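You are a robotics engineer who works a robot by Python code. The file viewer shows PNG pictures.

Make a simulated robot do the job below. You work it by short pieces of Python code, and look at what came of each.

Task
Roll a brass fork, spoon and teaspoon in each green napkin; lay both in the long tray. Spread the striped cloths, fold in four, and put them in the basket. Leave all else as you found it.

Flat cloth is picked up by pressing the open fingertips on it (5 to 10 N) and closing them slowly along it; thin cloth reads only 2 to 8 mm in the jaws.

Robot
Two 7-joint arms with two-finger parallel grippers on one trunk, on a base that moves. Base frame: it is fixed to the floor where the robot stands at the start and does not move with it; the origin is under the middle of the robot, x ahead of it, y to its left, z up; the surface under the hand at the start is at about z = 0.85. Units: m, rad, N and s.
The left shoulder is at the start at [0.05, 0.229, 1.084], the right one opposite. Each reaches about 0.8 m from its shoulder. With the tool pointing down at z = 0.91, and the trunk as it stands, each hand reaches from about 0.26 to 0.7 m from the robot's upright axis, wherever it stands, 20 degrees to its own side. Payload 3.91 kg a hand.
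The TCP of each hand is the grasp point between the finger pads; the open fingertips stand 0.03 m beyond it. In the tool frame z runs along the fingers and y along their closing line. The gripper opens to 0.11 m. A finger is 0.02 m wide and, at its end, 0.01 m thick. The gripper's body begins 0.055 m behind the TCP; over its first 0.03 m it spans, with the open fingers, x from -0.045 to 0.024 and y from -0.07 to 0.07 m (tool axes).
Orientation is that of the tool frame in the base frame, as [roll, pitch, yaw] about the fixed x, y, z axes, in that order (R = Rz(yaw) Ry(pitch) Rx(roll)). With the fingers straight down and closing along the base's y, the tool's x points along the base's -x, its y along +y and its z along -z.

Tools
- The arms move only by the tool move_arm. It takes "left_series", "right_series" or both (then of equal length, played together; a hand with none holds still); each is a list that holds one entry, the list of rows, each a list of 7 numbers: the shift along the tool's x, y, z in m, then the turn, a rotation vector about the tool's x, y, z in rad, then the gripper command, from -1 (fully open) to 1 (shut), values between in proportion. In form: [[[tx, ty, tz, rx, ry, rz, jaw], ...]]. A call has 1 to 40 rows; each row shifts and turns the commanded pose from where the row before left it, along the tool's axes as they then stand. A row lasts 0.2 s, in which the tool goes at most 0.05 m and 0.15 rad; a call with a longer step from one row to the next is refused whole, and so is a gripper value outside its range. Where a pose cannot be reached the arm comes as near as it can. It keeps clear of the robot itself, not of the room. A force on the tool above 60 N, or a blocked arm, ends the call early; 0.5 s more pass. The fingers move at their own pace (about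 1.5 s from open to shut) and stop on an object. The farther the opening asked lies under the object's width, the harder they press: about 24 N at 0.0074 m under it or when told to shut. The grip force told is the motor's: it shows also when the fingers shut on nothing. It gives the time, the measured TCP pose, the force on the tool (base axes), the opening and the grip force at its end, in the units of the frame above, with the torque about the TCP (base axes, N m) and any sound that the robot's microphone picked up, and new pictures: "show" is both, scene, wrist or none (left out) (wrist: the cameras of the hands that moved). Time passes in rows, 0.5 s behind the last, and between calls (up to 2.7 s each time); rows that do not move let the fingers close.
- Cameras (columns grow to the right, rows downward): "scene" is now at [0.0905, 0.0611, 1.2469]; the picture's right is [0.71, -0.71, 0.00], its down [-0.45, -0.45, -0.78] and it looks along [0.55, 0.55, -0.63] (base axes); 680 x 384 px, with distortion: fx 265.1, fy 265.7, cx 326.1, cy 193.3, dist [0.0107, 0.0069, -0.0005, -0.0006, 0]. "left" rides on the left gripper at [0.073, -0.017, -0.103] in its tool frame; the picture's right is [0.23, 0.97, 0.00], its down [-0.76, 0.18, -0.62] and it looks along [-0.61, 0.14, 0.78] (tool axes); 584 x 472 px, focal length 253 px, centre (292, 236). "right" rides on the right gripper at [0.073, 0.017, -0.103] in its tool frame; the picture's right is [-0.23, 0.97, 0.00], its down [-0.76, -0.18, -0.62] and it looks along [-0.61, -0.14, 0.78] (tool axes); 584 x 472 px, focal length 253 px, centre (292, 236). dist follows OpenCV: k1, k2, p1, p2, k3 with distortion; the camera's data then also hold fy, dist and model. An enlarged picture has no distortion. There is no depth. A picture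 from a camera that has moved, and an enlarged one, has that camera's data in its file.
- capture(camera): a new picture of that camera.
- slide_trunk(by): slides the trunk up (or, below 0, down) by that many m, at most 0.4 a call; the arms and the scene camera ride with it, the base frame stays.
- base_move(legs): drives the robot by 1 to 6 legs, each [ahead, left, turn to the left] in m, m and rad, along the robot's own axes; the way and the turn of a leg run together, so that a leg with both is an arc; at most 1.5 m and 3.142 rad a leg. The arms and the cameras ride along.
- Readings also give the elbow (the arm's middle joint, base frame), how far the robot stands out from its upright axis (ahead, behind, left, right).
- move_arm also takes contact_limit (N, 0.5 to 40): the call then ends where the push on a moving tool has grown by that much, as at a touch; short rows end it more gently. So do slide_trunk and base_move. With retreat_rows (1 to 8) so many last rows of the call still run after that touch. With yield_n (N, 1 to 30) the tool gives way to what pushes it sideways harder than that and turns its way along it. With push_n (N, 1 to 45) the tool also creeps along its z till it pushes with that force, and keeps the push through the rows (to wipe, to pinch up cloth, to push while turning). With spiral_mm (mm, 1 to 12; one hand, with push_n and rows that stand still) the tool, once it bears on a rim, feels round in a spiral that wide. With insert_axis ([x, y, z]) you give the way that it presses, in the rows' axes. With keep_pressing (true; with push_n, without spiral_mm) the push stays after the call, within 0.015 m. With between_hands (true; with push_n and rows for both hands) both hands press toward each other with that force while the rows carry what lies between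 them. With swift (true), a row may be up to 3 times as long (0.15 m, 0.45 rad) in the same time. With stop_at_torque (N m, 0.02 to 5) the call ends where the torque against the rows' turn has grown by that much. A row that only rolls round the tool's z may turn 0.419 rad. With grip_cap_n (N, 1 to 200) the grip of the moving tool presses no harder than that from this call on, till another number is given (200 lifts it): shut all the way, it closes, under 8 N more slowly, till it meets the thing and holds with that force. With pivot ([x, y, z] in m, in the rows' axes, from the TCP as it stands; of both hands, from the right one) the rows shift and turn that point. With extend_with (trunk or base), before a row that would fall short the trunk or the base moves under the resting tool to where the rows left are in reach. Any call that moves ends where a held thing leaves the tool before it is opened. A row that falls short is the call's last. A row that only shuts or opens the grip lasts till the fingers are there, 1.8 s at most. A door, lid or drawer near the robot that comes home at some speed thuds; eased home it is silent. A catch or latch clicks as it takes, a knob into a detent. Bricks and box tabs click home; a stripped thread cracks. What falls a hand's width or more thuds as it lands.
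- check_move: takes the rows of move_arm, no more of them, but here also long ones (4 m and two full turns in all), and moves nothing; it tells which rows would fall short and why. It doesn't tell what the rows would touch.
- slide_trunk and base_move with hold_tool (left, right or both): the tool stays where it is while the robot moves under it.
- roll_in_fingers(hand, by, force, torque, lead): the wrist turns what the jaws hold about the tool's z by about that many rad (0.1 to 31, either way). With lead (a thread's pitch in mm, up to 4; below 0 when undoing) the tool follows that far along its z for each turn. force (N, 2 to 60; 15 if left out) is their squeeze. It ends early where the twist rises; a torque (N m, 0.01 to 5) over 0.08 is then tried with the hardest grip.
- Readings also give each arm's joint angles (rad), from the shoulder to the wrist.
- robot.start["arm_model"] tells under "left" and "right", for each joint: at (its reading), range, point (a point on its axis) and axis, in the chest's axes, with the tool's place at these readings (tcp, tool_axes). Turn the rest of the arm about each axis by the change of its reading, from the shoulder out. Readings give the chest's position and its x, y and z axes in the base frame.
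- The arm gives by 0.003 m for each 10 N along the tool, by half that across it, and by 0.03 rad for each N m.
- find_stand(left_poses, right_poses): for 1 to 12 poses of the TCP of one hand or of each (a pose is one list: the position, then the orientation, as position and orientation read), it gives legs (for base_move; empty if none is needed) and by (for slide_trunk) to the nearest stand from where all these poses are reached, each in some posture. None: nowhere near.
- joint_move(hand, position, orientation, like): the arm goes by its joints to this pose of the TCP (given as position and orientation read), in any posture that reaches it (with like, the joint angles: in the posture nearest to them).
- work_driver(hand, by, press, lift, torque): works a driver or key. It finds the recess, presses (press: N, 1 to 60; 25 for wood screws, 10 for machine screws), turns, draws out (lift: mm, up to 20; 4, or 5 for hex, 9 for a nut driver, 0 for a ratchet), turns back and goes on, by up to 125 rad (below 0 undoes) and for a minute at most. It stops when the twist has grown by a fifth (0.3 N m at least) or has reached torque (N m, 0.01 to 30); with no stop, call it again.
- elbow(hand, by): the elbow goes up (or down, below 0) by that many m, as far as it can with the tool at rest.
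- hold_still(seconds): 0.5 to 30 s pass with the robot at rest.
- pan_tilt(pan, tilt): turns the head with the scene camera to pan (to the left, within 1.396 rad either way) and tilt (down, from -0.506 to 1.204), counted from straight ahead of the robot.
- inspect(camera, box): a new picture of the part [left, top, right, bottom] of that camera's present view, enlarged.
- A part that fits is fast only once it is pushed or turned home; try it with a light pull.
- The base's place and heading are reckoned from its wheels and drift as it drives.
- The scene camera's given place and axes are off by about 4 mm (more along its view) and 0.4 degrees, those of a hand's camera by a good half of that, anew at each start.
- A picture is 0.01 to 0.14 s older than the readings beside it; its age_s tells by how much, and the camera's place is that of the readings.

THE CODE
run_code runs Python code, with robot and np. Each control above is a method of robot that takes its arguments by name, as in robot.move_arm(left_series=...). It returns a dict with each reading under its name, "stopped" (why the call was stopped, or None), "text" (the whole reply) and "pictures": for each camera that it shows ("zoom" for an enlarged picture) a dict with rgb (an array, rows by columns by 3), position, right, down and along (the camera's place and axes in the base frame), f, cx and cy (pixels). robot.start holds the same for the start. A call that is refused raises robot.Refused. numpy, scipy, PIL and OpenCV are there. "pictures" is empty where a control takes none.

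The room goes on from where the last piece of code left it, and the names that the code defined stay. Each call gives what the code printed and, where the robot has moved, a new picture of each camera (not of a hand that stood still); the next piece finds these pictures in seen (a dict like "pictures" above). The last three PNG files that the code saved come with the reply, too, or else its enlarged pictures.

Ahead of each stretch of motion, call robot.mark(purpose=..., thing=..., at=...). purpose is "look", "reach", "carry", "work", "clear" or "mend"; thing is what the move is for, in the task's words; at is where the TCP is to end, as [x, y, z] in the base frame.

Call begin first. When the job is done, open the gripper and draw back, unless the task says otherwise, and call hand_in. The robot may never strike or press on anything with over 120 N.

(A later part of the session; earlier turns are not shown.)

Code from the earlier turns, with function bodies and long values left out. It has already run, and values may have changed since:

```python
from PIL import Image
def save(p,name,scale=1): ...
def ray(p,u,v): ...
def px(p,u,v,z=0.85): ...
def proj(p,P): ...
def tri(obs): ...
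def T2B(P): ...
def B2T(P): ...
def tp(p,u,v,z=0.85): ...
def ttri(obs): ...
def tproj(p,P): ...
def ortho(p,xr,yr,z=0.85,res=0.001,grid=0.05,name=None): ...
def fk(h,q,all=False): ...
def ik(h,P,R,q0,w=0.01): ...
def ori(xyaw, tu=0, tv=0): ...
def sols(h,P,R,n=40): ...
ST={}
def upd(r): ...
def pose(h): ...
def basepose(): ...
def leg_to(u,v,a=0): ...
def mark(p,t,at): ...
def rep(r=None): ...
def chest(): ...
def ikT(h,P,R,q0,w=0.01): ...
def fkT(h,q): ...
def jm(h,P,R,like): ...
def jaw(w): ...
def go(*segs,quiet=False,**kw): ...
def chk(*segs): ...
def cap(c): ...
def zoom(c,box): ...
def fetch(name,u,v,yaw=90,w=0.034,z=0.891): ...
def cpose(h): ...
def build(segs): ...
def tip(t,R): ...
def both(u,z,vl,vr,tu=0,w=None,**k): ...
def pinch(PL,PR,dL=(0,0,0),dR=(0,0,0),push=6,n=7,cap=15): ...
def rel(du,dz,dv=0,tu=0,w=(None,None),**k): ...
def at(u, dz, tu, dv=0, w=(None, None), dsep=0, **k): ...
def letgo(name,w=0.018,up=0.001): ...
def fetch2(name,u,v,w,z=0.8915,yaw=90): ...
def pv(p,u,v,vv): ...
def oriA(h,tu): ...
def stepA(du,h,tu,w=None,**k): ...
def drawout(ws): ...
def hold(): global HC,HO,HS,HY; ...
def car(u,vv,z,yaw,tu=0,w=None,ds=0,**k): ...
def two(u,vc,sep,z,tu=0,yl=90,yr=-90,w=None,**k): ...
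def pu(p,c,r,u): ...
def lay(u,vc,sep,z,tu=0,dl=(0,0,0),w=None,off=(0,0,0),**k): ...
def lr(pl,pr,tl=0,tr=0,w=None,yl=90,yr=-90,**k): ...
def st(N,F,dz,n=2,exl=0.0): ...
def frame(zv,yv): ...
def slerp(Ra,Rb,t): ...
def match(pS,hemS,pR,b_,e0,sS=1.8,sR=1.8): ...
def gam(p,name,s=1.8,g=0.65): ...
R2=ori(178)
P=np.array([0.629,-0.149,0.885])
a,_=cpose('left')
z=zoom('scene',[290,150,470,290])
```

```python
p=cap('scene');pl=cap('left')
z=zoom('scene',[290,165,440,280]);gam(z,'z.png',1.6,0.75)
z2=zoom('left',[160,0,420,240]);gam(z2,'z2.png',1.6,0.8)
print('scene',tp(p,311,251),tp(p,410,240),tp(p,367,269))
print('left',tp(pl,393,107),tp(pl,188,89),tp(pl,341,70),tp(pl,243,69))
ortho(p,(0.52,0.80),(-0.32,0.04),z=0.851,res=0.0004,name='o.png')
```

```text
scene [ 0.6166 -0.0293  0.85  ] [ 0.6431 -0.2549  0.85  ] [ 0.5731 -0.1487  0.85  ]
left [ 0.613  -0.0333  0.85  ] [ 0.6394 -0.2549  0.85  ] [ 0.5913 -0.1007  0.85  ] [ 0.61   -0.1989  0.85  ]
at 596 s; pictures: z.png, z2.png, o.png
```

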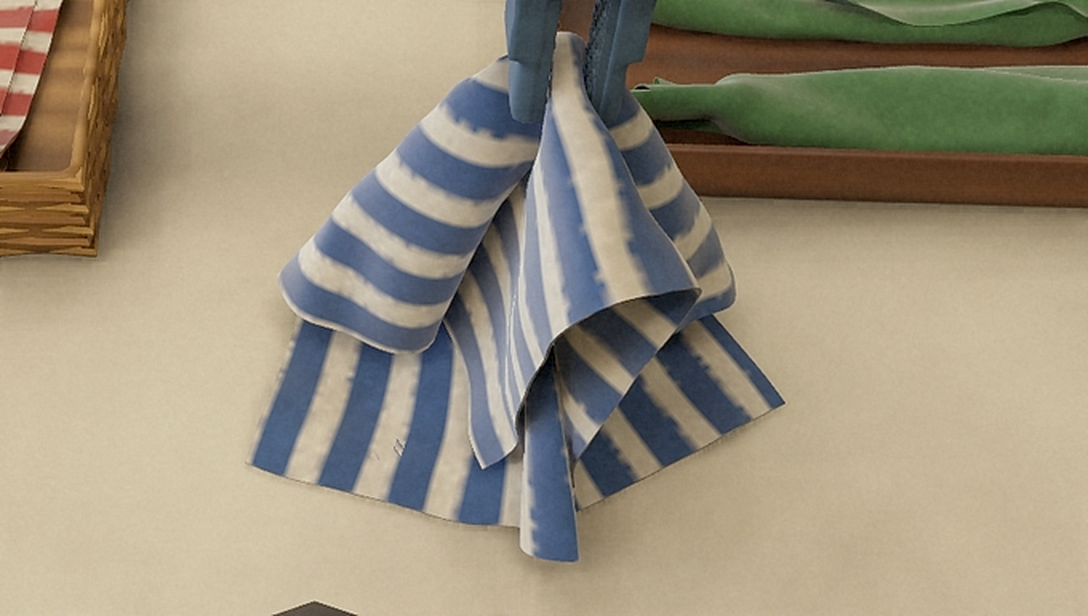

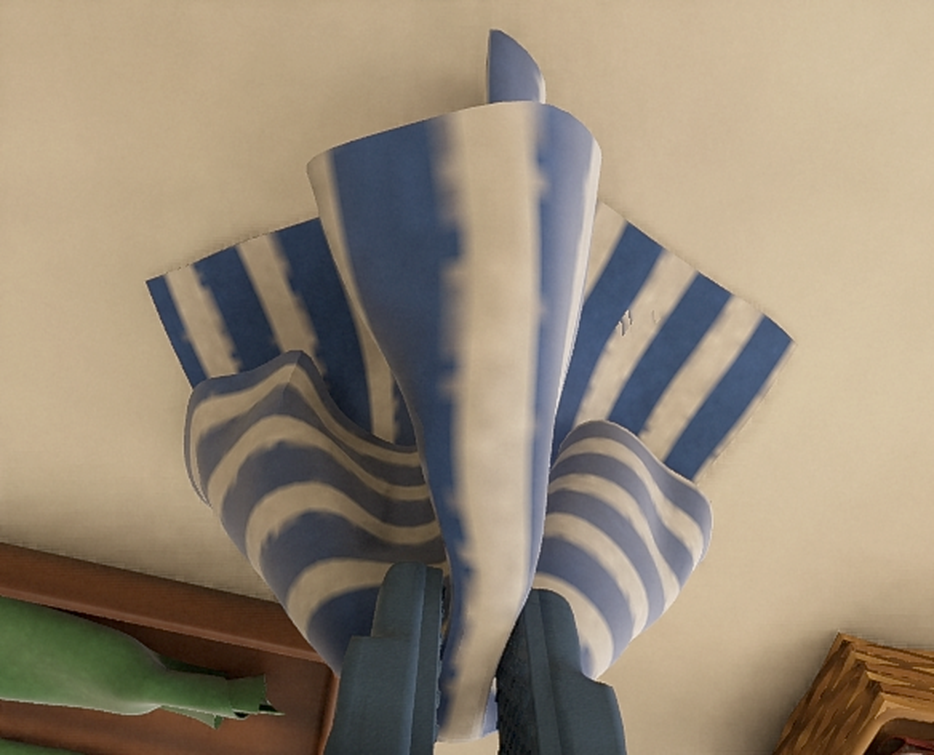

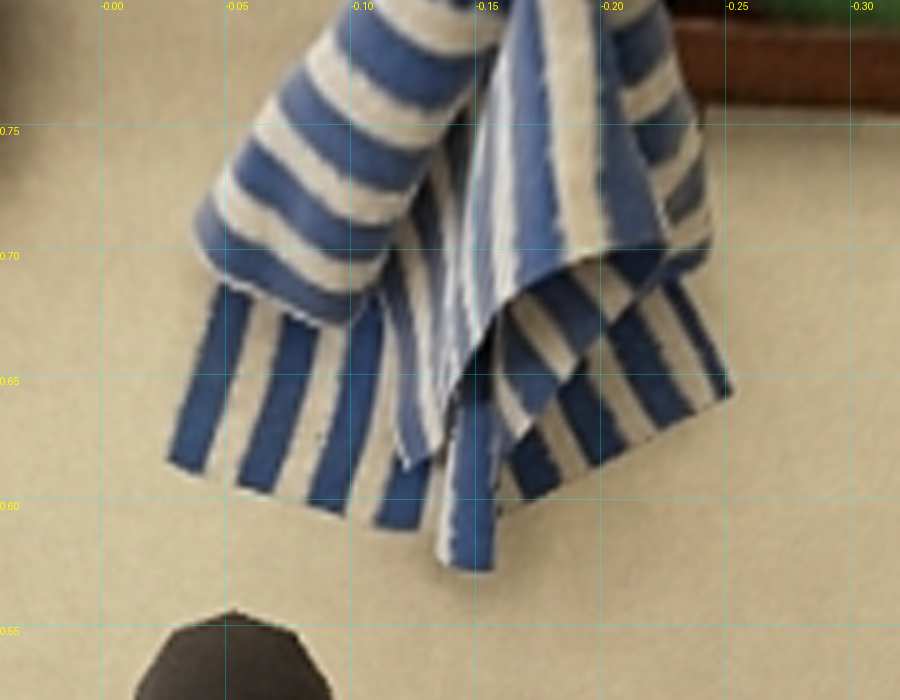

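```python
mark('mend','blue striped cloth (lay it back to free its near corners)',(0.81,-0.085,0.915))
seg=[dict(L=(np.array([0.69,-0.125,1.045]),ori(178,2),0.005),n=2),dict(L=(np.array([0.755,-0.10,0.995]),ori(178,5),0.0),n=3),dict(L=(np.array([0.812,-0.085,0.915]),ori(178,8),0.0),n=4)]
r=chk(*seg)
if 'every row' in r['text']:
    r=go(*seg)
    gam(cap('left'),'l.png',1.5,0.8)
    z=zoom('scene',[270,140,470,280]);gam(z,'z.png',1.5,0.75)
```

```text
9 every row is in reach
left [ 0.8114 -0.0863  0.9142] xyaw 178 z [ 0.13 -0.01 -0.99] w 0.0133 g 14.9 F [-0.3 -0.3 -0.1] q [ 1.48 -0.17 -2.    0.58  1.78 -1.17  0.73]
right [ 0.5793 -0.4494  1.03  ] xyaw -90 z [ 0. -0. -1.] w 0.0503 g 0.0 F [ 0.   0.1 -0.6] q [ 1.86  1.43 -1.89  2.02  1.59 -1.52 -1.  ]
  > left joints allow a turn about the tool's z of: [3.665, -2.269]
at 598 s; pictures: scene, left, l.png, z.png
```

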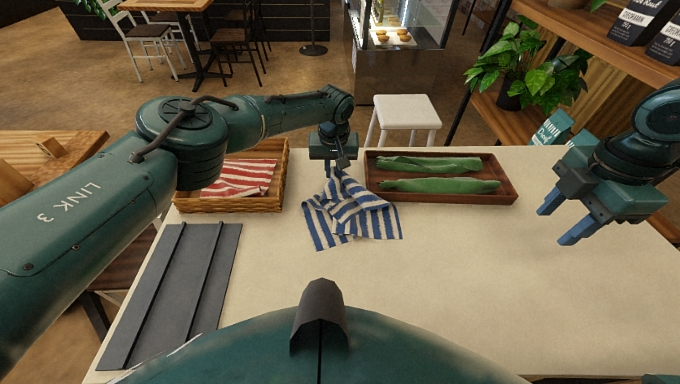

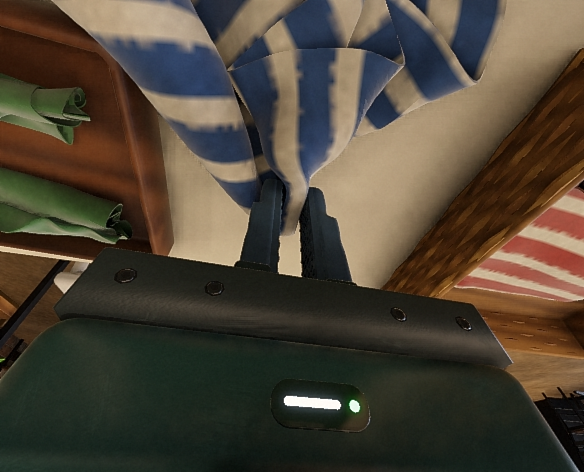

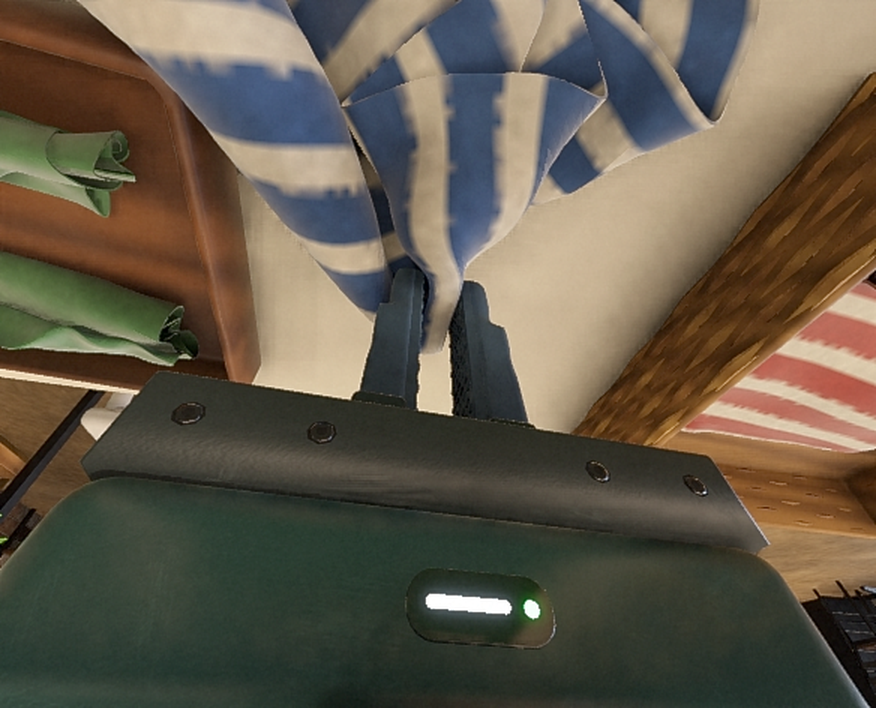

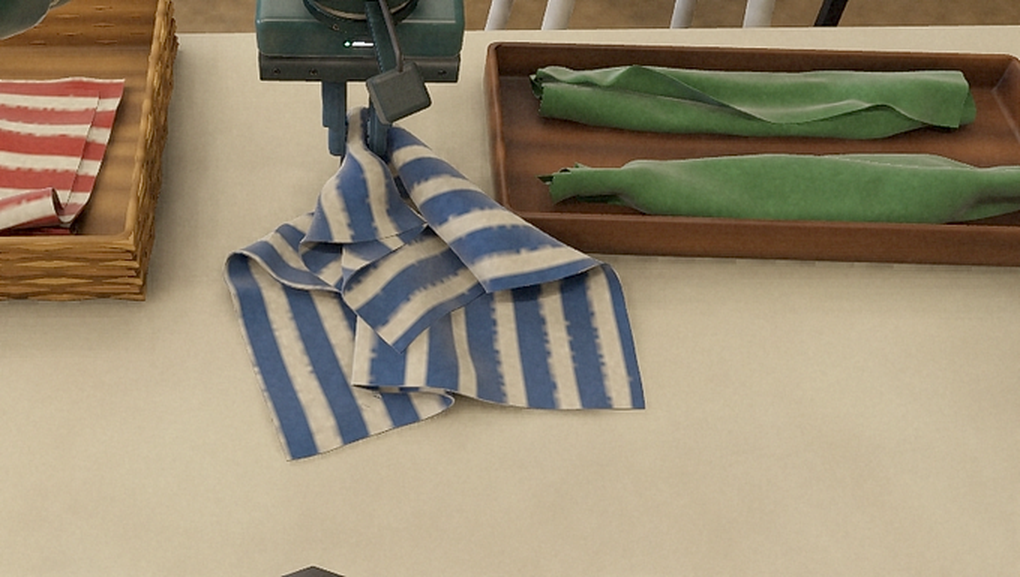

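```python
z=zoom('scene',[270,160,450,270]);ortho(z,(0.58,0.84),(-0.30,0.04),z=0.851,res=0.0004,name='o.png')
print(ST['text'][:1500])
```

```text
clock: 597.9
left_position: [0.7894, 0.2067, 0.9142]
left_orientation: [-3.136, 0.134, -2.817]
left_wrist_force: [-0.2, -0.4, -0.1]
left_wrist_torque: [0.05, -0.05, 0.02]
left_width: 0.0133
left_grasp_force: 14.9
left_joint angles: [1.475, -0.173, -1.995, 0.583, 1.775, -1.166, 0.733]
left_elbow: [0.4899, 0.288, 1.1849]
right_position: [0.7009, -0.2151, 1.03]
right_orientation: [-3.14, -0.002, -1.212]
right_wrist_force: [0.0, 0.1, -0.6]
right_wrist_torque: [-0.03, -0.01, 0.01]
right_width: 0.0503
right_grasp_force: 0.0
right_joint angles: [1.855, 1.433, -1.887, 2.016, 1.588, -1.524, -1.0]
right_elbow: [0.506, -0.4429, 1.2341]
left joints allow a turn about the tool's z of: [3.665, -2.269]
trunk travel left (down, up): [-0.442, 0.061]
robot x, y, heading: [0.2204, 0.0194, 0.356]
stands out: [0.64, 0.3, 0.3, 0.6]
chest position: [0.2164, 0.0185, 1.2226]
chest axes: [[0.9377, 0.3476, 0.0001], [-0.3476, 0.9377, -0.0001], [-0.0001, 0.0, 1.0]]
head pan, tilt: [-0.002, 0.838]
at 598 s; pictures: o.png
```

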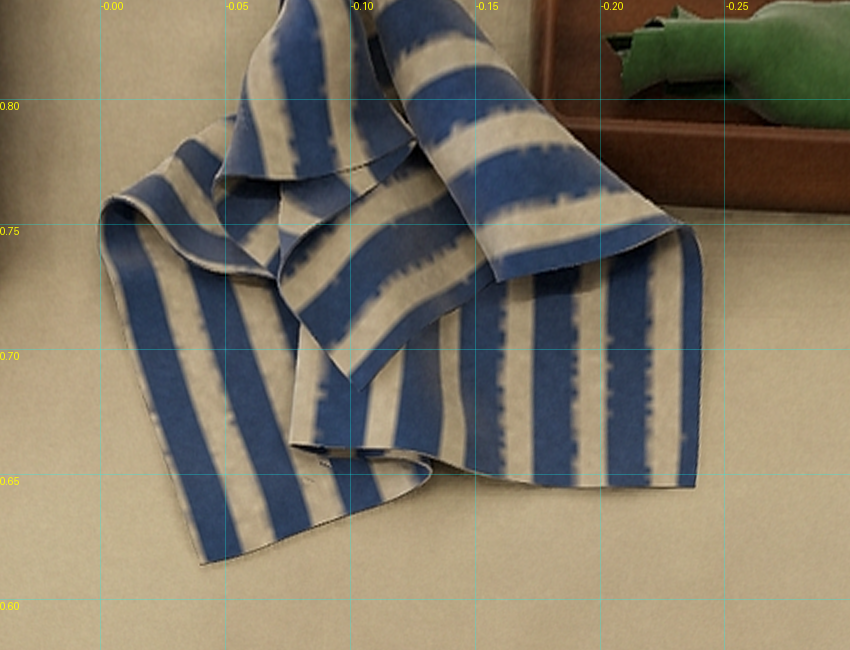

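```python
mark('mend','blue striped cloth (its two near corners)',(0.65,-0.05,0.885))
a,_=cpose('left')
go(dict(L=(a+[0,0,-0.008],None,0.04),n=2),dict(L=(a+[-0.003,0,0.05],None,0.046),n=2),quiet=True)
RL,RR=ori(107),ori(-92)
seg=[dict(L=(np.array([0.74,-0.06,0.985]),ori(145,3),0.046),R=(np.array([0.62,-0.35,1.0]),ori(-91),0.046),n=5),
     dict(L=(np.array([0.648,-0.048,0.945]),RL,0.046),R=(np.array([0.665,-0.228,0.949]),RR,0.046),n=5)]
r=chk(*seg)
if 'every row' in r['text']:
    r=go(*seg)
    pl=cap('left');pr=cap('right')
    gam(pl,'l.png',1.5,0.8);gam(pr,'r.png',1.5,0.8)
    a=ortho(pl,(0.58,0.78),(-0.14,0.04),z=0.851,res=0.0004);b=ortho(pr,(0.58,0.78),(-0.30,-0.12),z=0.855,res=0.0004)
    Image.fromarray(np.hstack([a,b])).save('o.png')
```

```text
10 every row is in reach
left [ 0.6481 -0.0478  0.9443] xyaw 107 z [ 0.01 -0.   -1.  ] w 0.0459 g 0.0 F [-0.1 -0.2  0.2] q [ 1.7   0.22 -2.    1.61  1.68 -1.16  0.08]
right [ 0.6645 -0.2272  0.9482] xyaw -92 z [-0.01 -0.   -1.  ] w 0.0462 g 0.0 F [ 0.   0.1 -0.3] q [ 1.62  0.67 -1.9   1.75  1.56 -1.28 -0.47]
  > left joints allow a turn about the tool's z of: [2.967, -2.967]
  > right joints allow a turn about the tool's z of: [3.491, -2.443]
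at 602 s; pictures: scene, right, left, l.png, r.png, o.png
```

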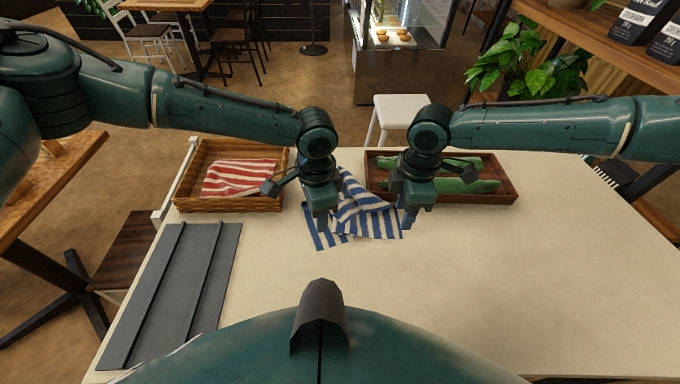

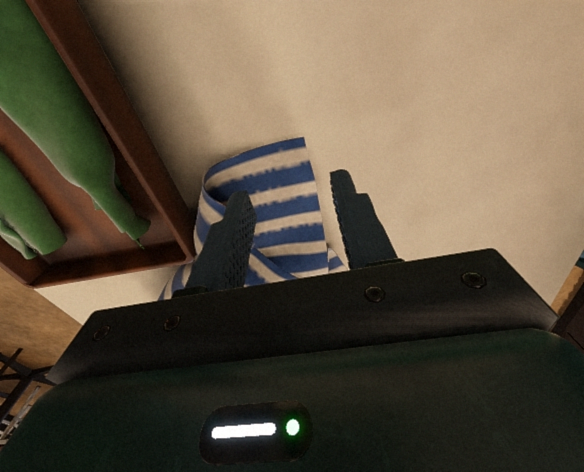

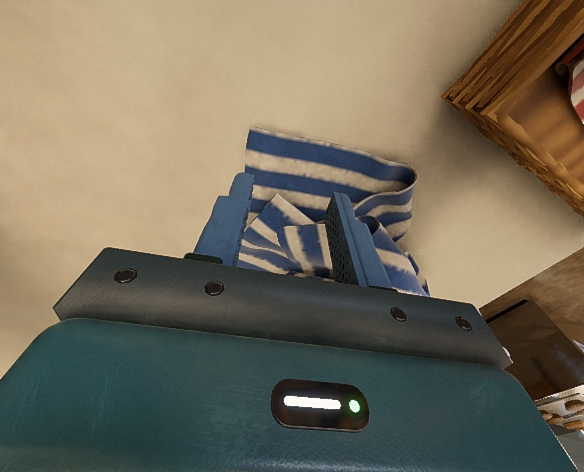

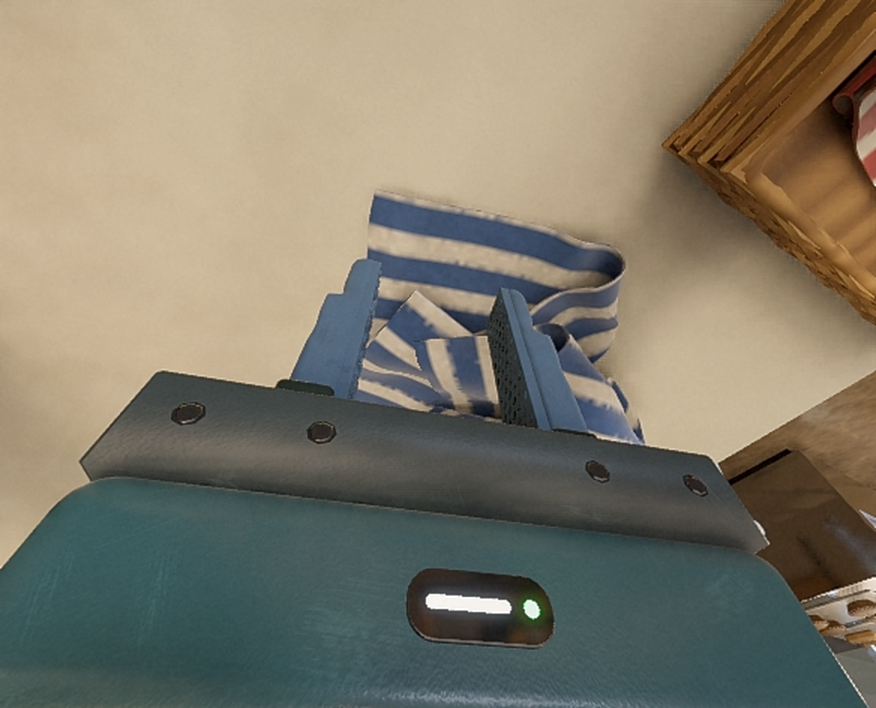

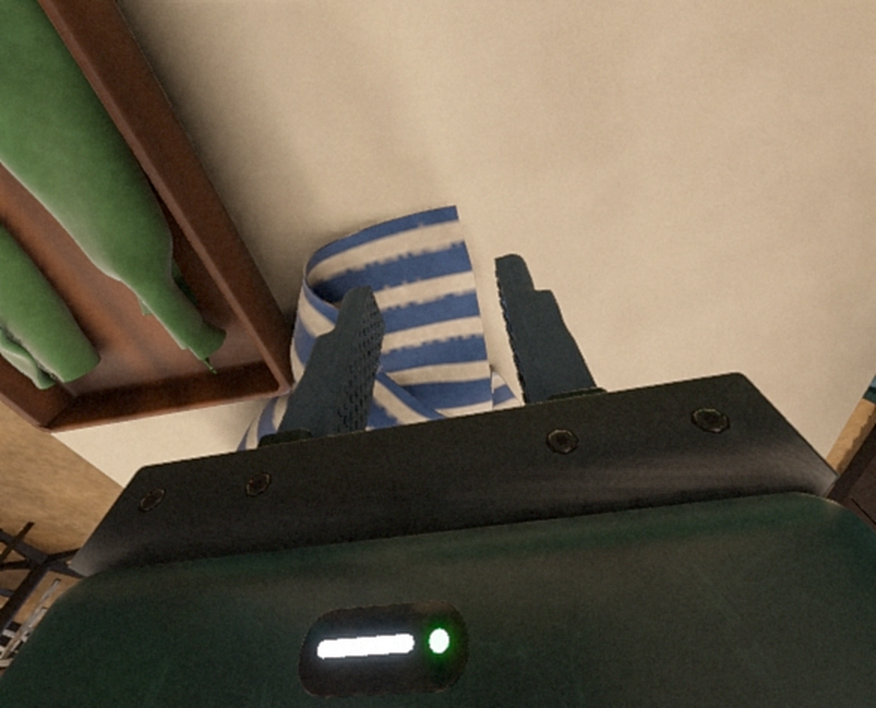

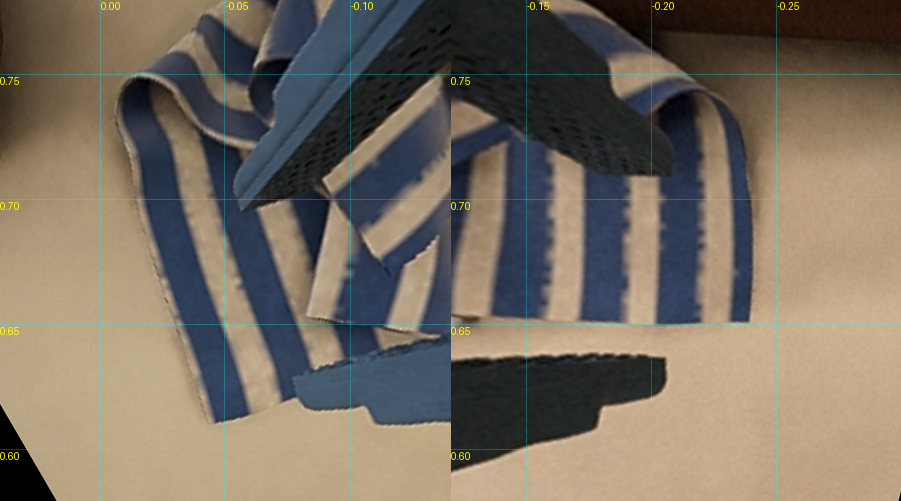

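```python
PL=np.array([0.6485,-0.0485,0.883]);PR=np.array([0.686,-0.223,0.889])
go(dict(L=(PL+[-0.003,0,0.012],RL,0.046),R=(PR+[-0.012,0,0.008],RR,0.046),n=3),quiet=True)
r=pinch(PL,PR,push=8,n=14,cap=22)
gam(cap('left'),'l.png',1.5,0.8);gam(cap('right'),'r.png',1.5,0.8)
```

```text
left [ 0.6477 -0.0487  0.8782] xyaw 107 z [ 0.  0. -1.] w 0.0026 g 24.0 F [-0.  -0.6  6.5] q [ 1.56  0.17 -2.07  1.51  1.6  -1.07  0.06]
right [ 0.687  -0.2228  0.8853] xyaw -92 z [ 0.01  0.   -1.  ] w 0.0026 g 23.4 F [-1.5  0.6  9.5] q [ 1.48  0.59 -1.91  1.58  1.48 -1.17 -0.52]
  > left joints allow a turn about the tool's z of: [2.967, -2.967]
  > right joints allow a turn about the tool's z of: [3.491, -2.443]
at 611 s; pictures: scene, right, left, l.png, r.png
```

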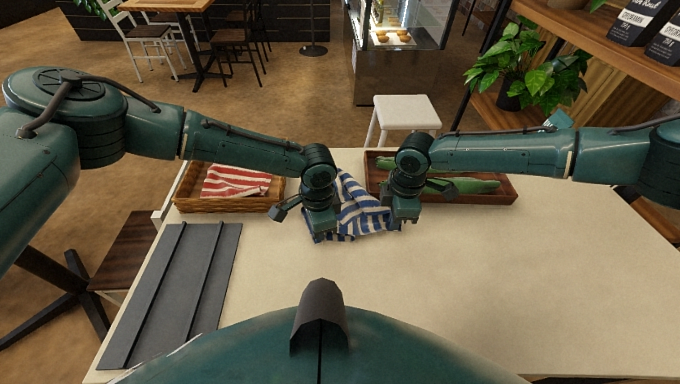

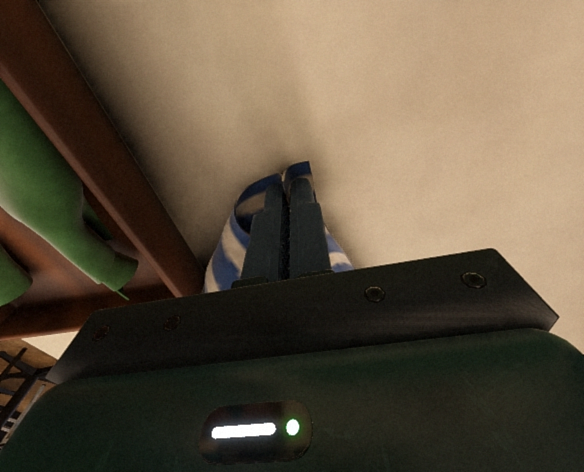

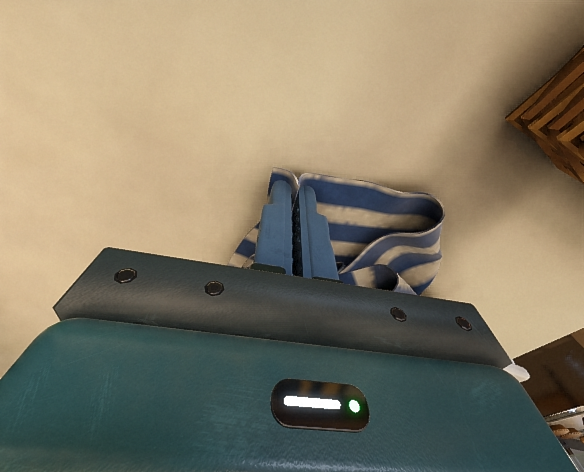

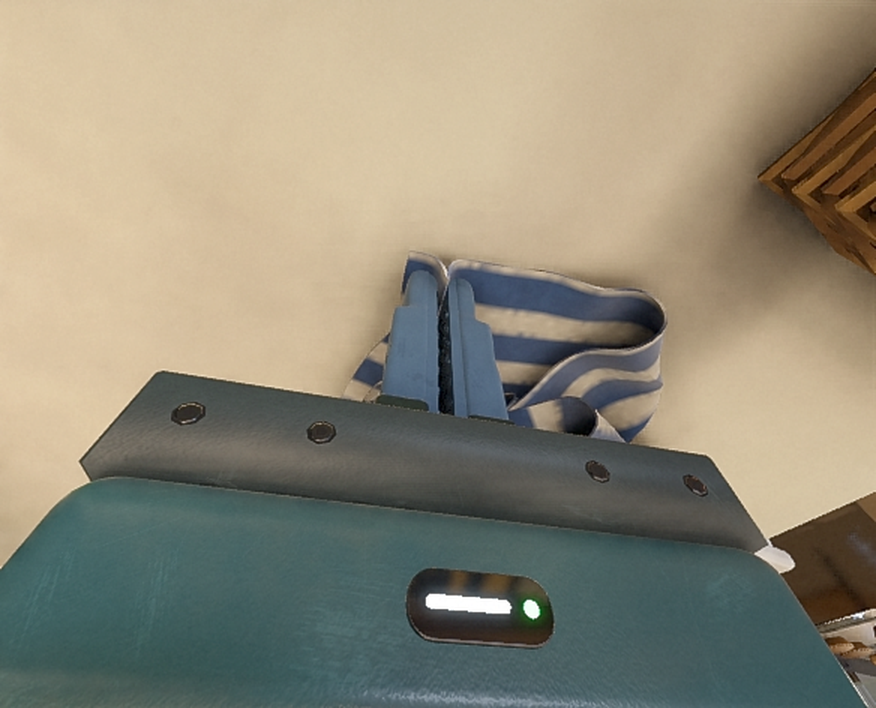

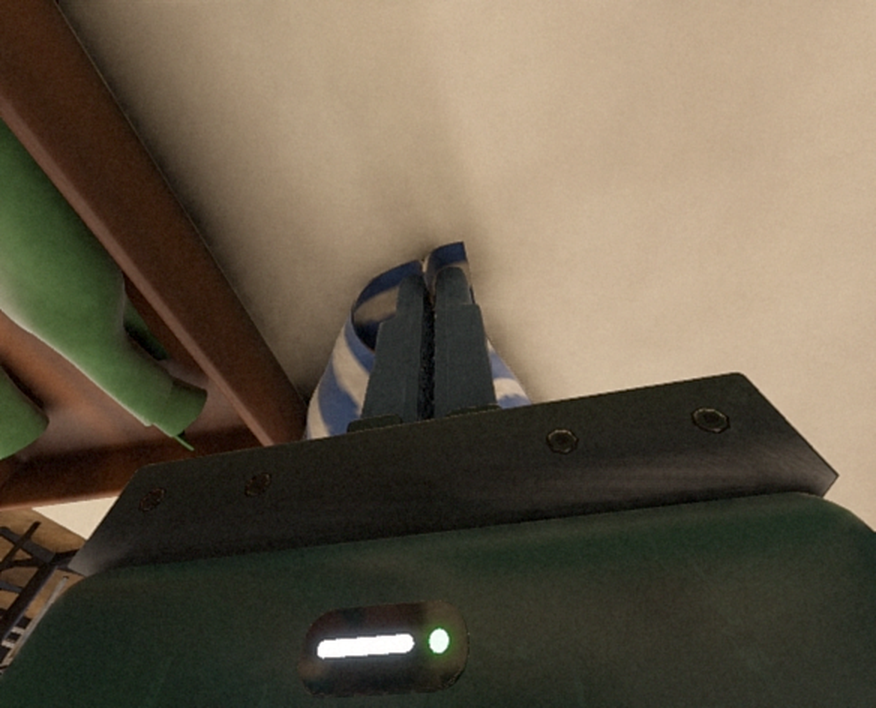

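```python
mark('mend','blue striped cloth (lift it open)',(0.52,-0.01,1.19))
a,_=cpose('left');b,_=cpose('right')
seg=[dict(L=(a+[0,0,0.008],None,0.0),R=(b+[0,0,0.008],None,0.0),n=1),
     lr((0.605,-0.030,0.895),(0.620,-0.255,0.895),0,0,yl=99,yr=-91,n=3),
     lr((0.550,-0.012,0.99),(0.553,-0.285,0.99),0,0,yl=92,yr=-90,n=4),
     lr((0.505,-0.007,1.155),(0.505,-0.293,1.155),-5,-5,n=6)]
r=chk(*seg)
if 'every row' in r['text']:
    r=go(*seg)
    gam(cap('left'),'l.png',1.5,0.8);gam(cap('right'),'r.png',1.5,0.8)
    p=cap('scene');save(p,'s.png',2)
```

```text
14 every row is in reach
left [ 0.5086 -0.0076  1.1837] xyaw 90 z [-0.09  0.   -1.  ] w 0.0026 g 24.5 F [-0.2 -0.2  0.1] q [ 2.14  0.48 -1.62  2.05  2.2  -1.54 -0.02]
right [ 0.5141 -0.2929  1.1886] xyaw -90 z [-0.09  0.   -1.  ] w 0.0026 g 24.1 F [-0.1 -0.1 -0.4] q [ 2.11  1.08 -1.6   2.19  2.13 -1.81 -0.39]
  > left joints allow a turn about the tool's z of: [3.142, -3.665]
  > right joints allow a turn about the tool's z of: [3.665, -2.618]
at 615 s; pictures: scene, right, left, l.png, r.png, s.png
```

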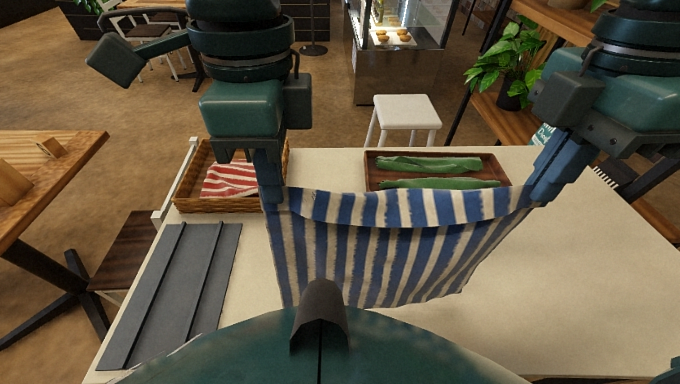

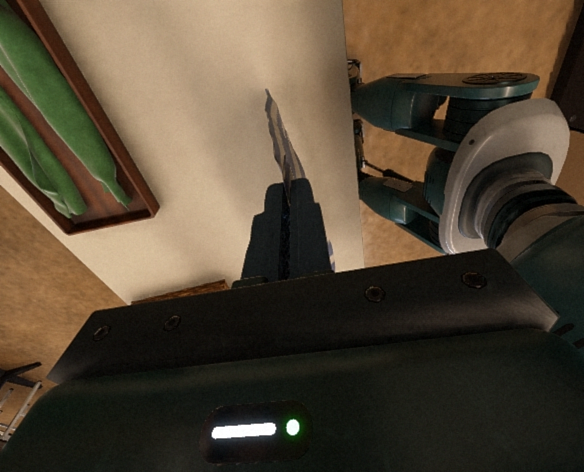

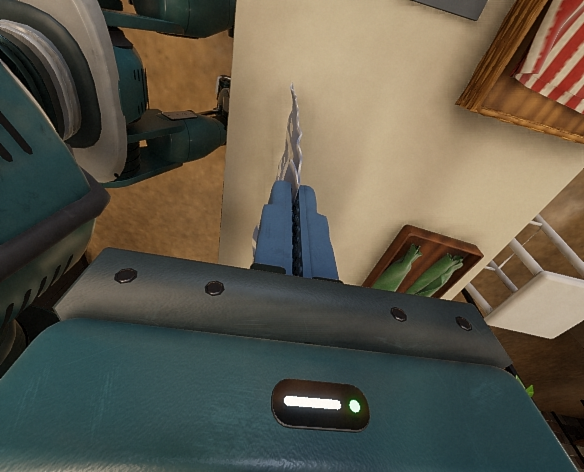

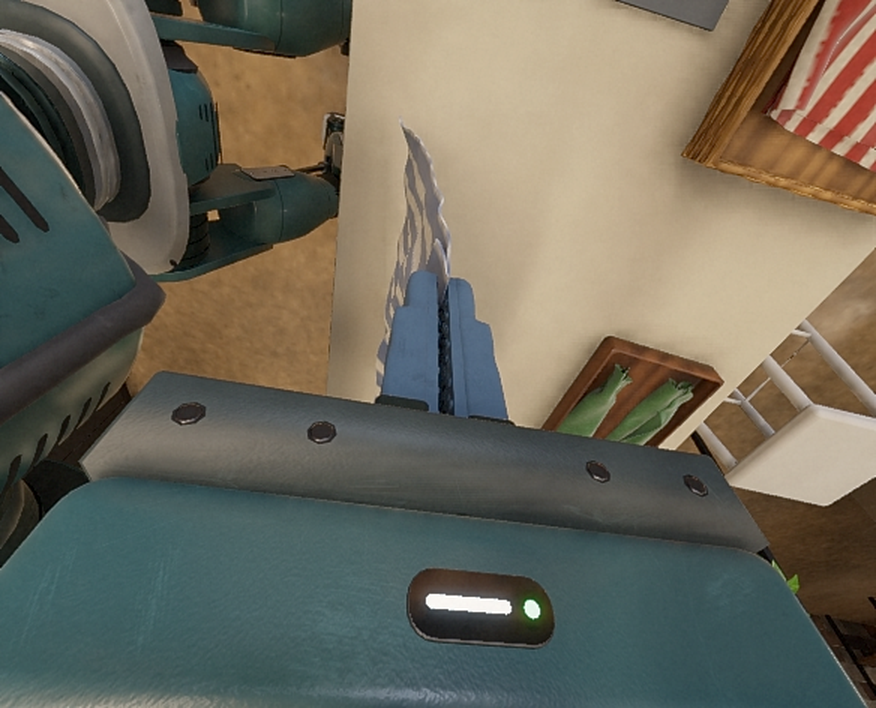

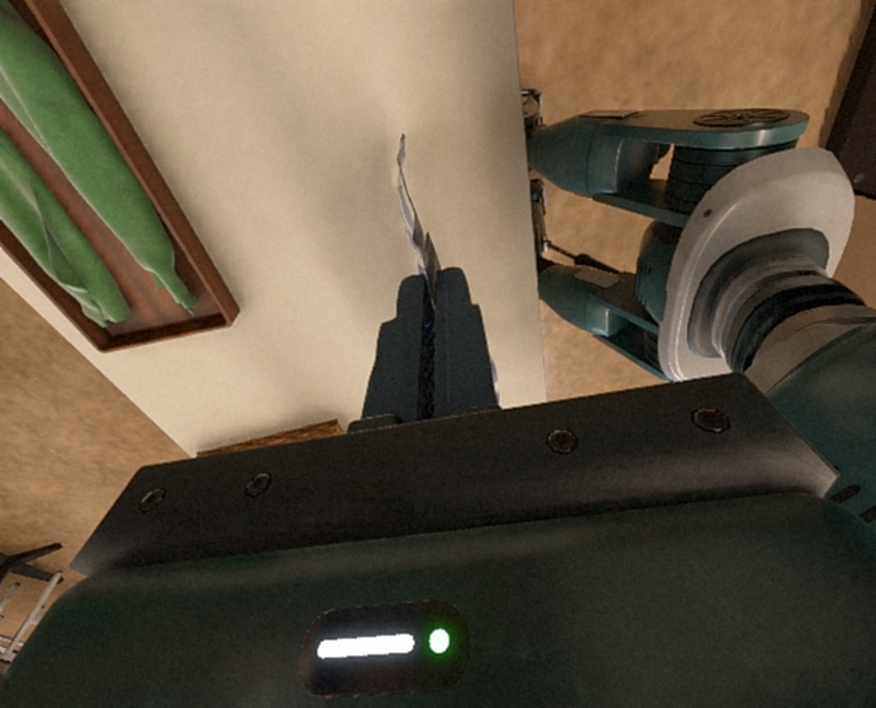

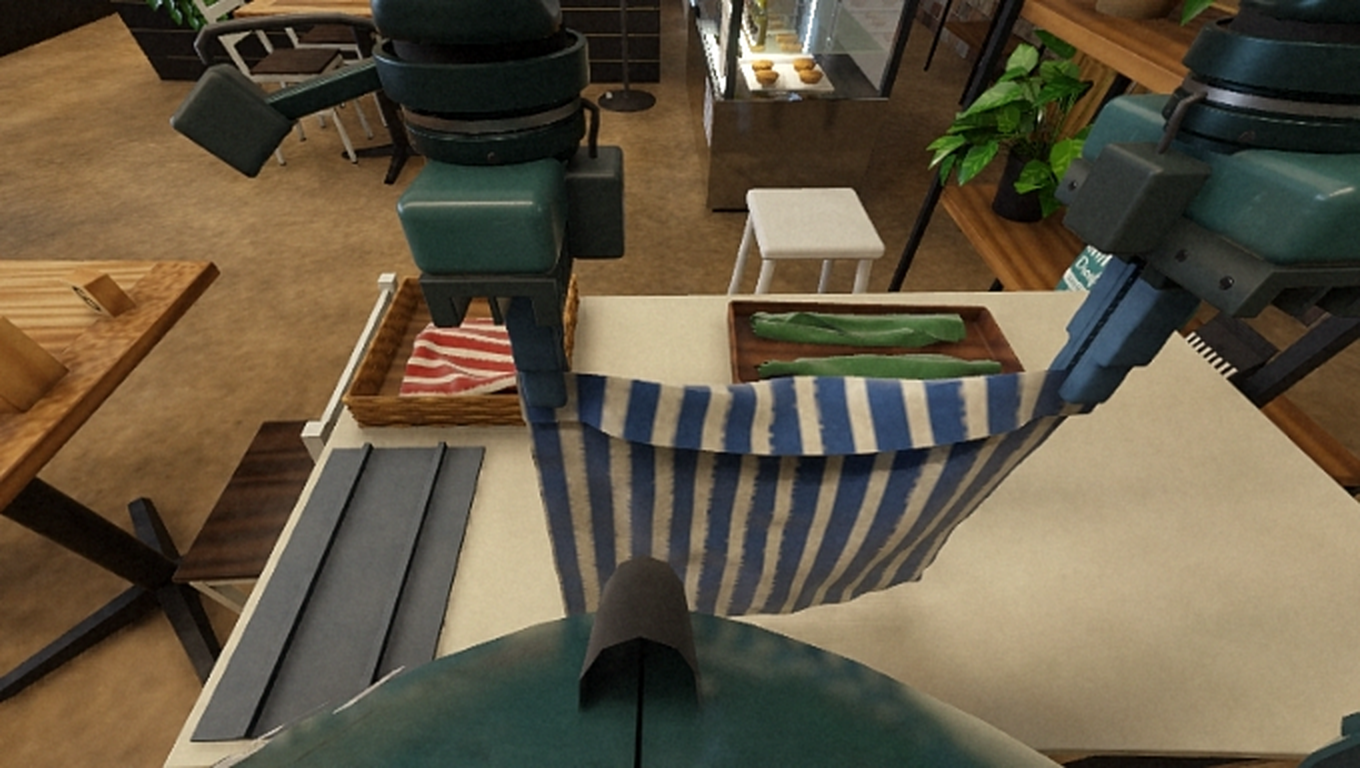

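```python
mark('work','blue striped cloth (spread it again)',(0.44,-0.01,0.885))
hold()
vc=-0.155
seg=[car(0.62,vc,1.153,0,-3,ds=0.002,n=4),car(0.715,vc,1.147,0,0,ds=0.002,n=4),car(0.735,vc,1.140,0,0,ds=0.002,n=3),
     car(0.715,vc,1.118,0,0,ds=0.002,n=2),car(0.672,vc,1.082,0,0,ds=0.002,n=3)]
r=chk(*seg)
if 'every row' in r['text']:
    r=go(*seg)
    pl=cap('left');pr=cap('right')
    gam(pl,'l.png',1.5,0.8);gam(pr,'r.png',1.5,0.8)
    z=zoom('scene',[270,150,470,262]);save(z,'z.png',1.5)
```

```text
centre [ 0.5058 -0.1502  1.1543] sep 0.28520585535644943 yaw -0.0980632462944125
16 every row is in reach
left [ 0.6717 -0.0116  1.1102] xyaw 90 z [-0.01 -0.   -1.  ] w 0.0026 g 23.7 F [-0.2 -0.3  0. ] q [ 1.94  0.36 -1.8   1.58  1.92 -1.47 -0.39]
right [ 0.6773 -0.2993  1.114 ] xyaw -90 z [-0. -0. -1.] w 0.0026 g 24.2 F [ 0.  -0.5 -0.5] q [ 1.88  0.85 -1.73  1.72  1.78 -1.62 -0.72]
  > left joints allow a turn about the tool's z of: [2.618, -3.84]
  > right joints allow a turn about the tool's z of: [3.84, -2.269]
at 620 s; pictures: scene, right, left, l.png, r.png, z.png
```

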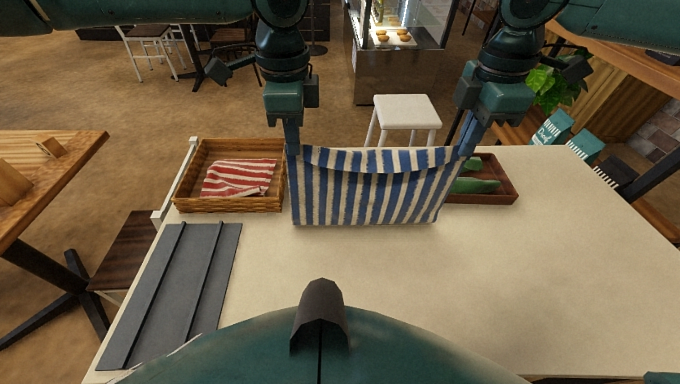

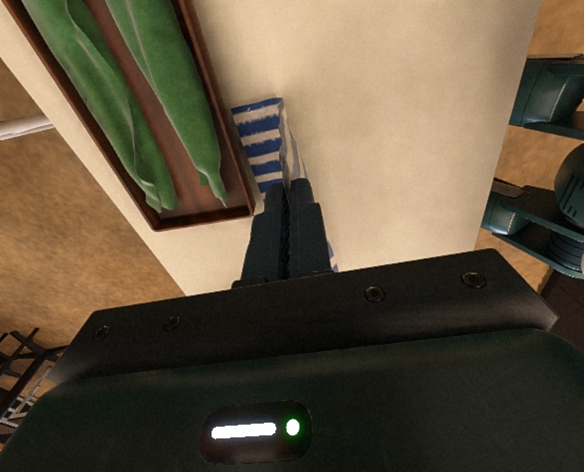

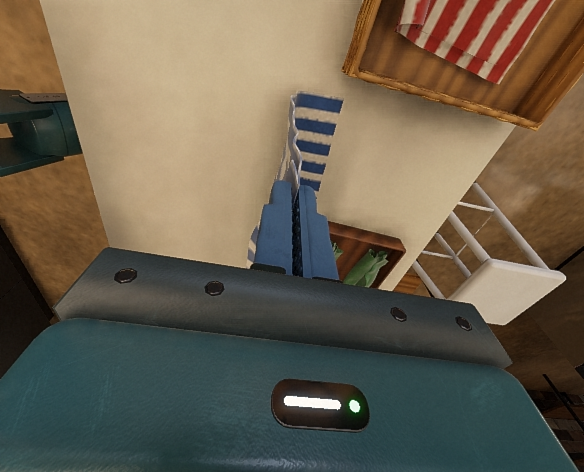

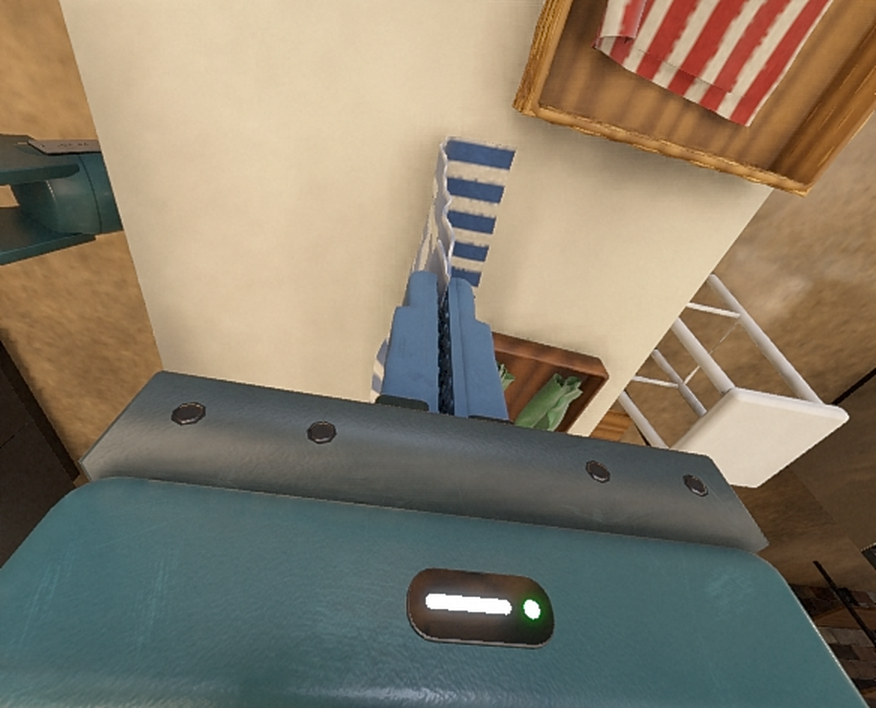

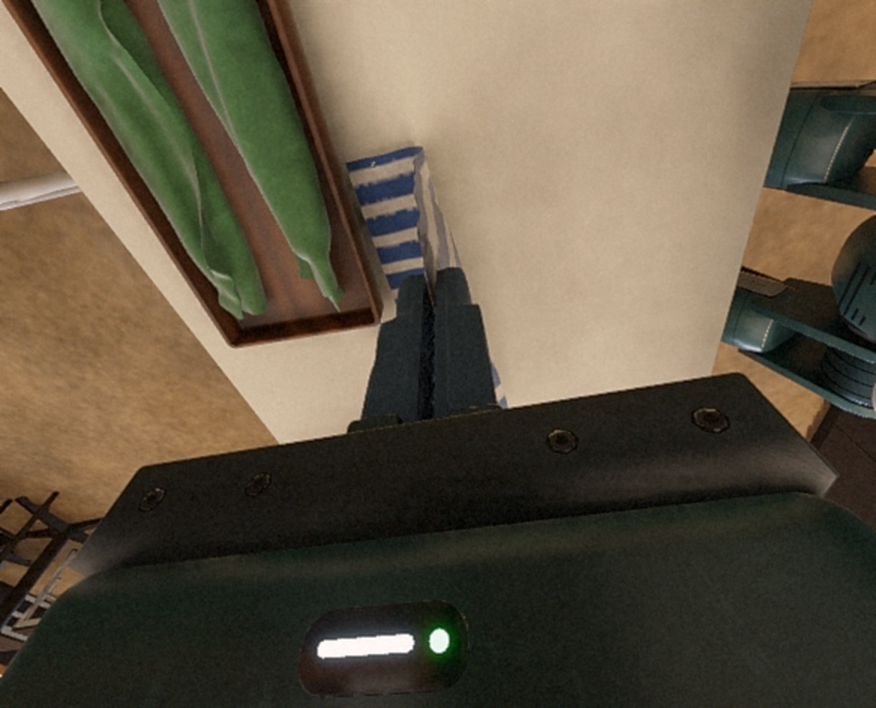

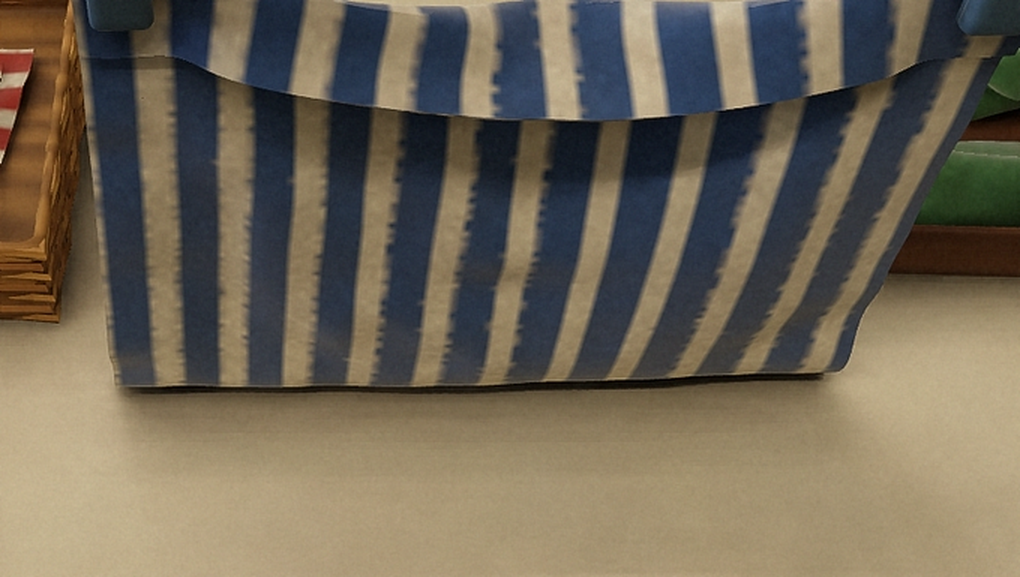

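```python
fl,bl=tp(pl,343,100,0.851),tp(pl,297,92,0.851);fr,br=tp(pr,231,108,0.855),tp(pr,281,98,0.855)
print(fl,bl,fr,br)
Lh=(fl[0]-bl[0])+(1.080-0.851);print('length',Lh)
ue=(fl[0]+fr[0]-0.006)/2-Lh+0.003;print('end',ue)
seg=[car(ue+0.165,vc,1.035,0,0,ds=0.002,n=3),car(ue+0.095,vc,0.968,0,0,ds=0.002,n=4),car(ue+0.035,vc,0.912,0,0,ds=0.002,n=4),
     car(ue+0.002,vc,0.882,0,0,ds=0.002,n=2),car(ue+0.001,vc,0.858,0,0,ds=0.002,n=2)]
r=chk(*seg)
if 'every row' in r['text'] and 0.43<ue<0.48:
    r=go(*seg)
    pl=cap('left');pr=cap('right')
    gam(pl,'l.png',1.5,0.8);gam(pr,'r.png',1.5,0.8)
    p=cap('scene');ortho(p,(0.36,0.78),(-0.38,0.08),z=0.852,res=0.0005,name='o.png')
```

```text
[0.7318 0.0132 0.851 ] [0.6724 0.0082 0.851 ] [ 0.7537 -0.3172  0.855 ] [ 0.6872 -0.3133  0.855 ]
length 0.28840058662123735
end 0.45430743440857246
15 every row is in reach
left [ 0.4564 -0.0104  0.8879] xyaw 90 z [-0.  0. -1.] w 0.0026 g 24.0 F [-0.4 -0.7 -0.2] q [ 1.6   0.26 -2.16  2.24  1.21 -1.1   0.48]
right [ 0.4614 -0.2993  0.8943] xyaw -90 z [-0.   -0.01 -1.  ] w 0.0026 g 24.1 F [ 0.2 -0.2  1.3] q [ 1.47  1.16 -2.1   2.44  1.04 -1.22 -0.2 ]
  > left joints allow a turn about the tool's z of: [3.84, -3.142]
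  > right joints allow a turn about the tool's z of: [3.316, -2.967]
at 624 s; pictures: scene, right, left, l.png, r.png, o.png
```

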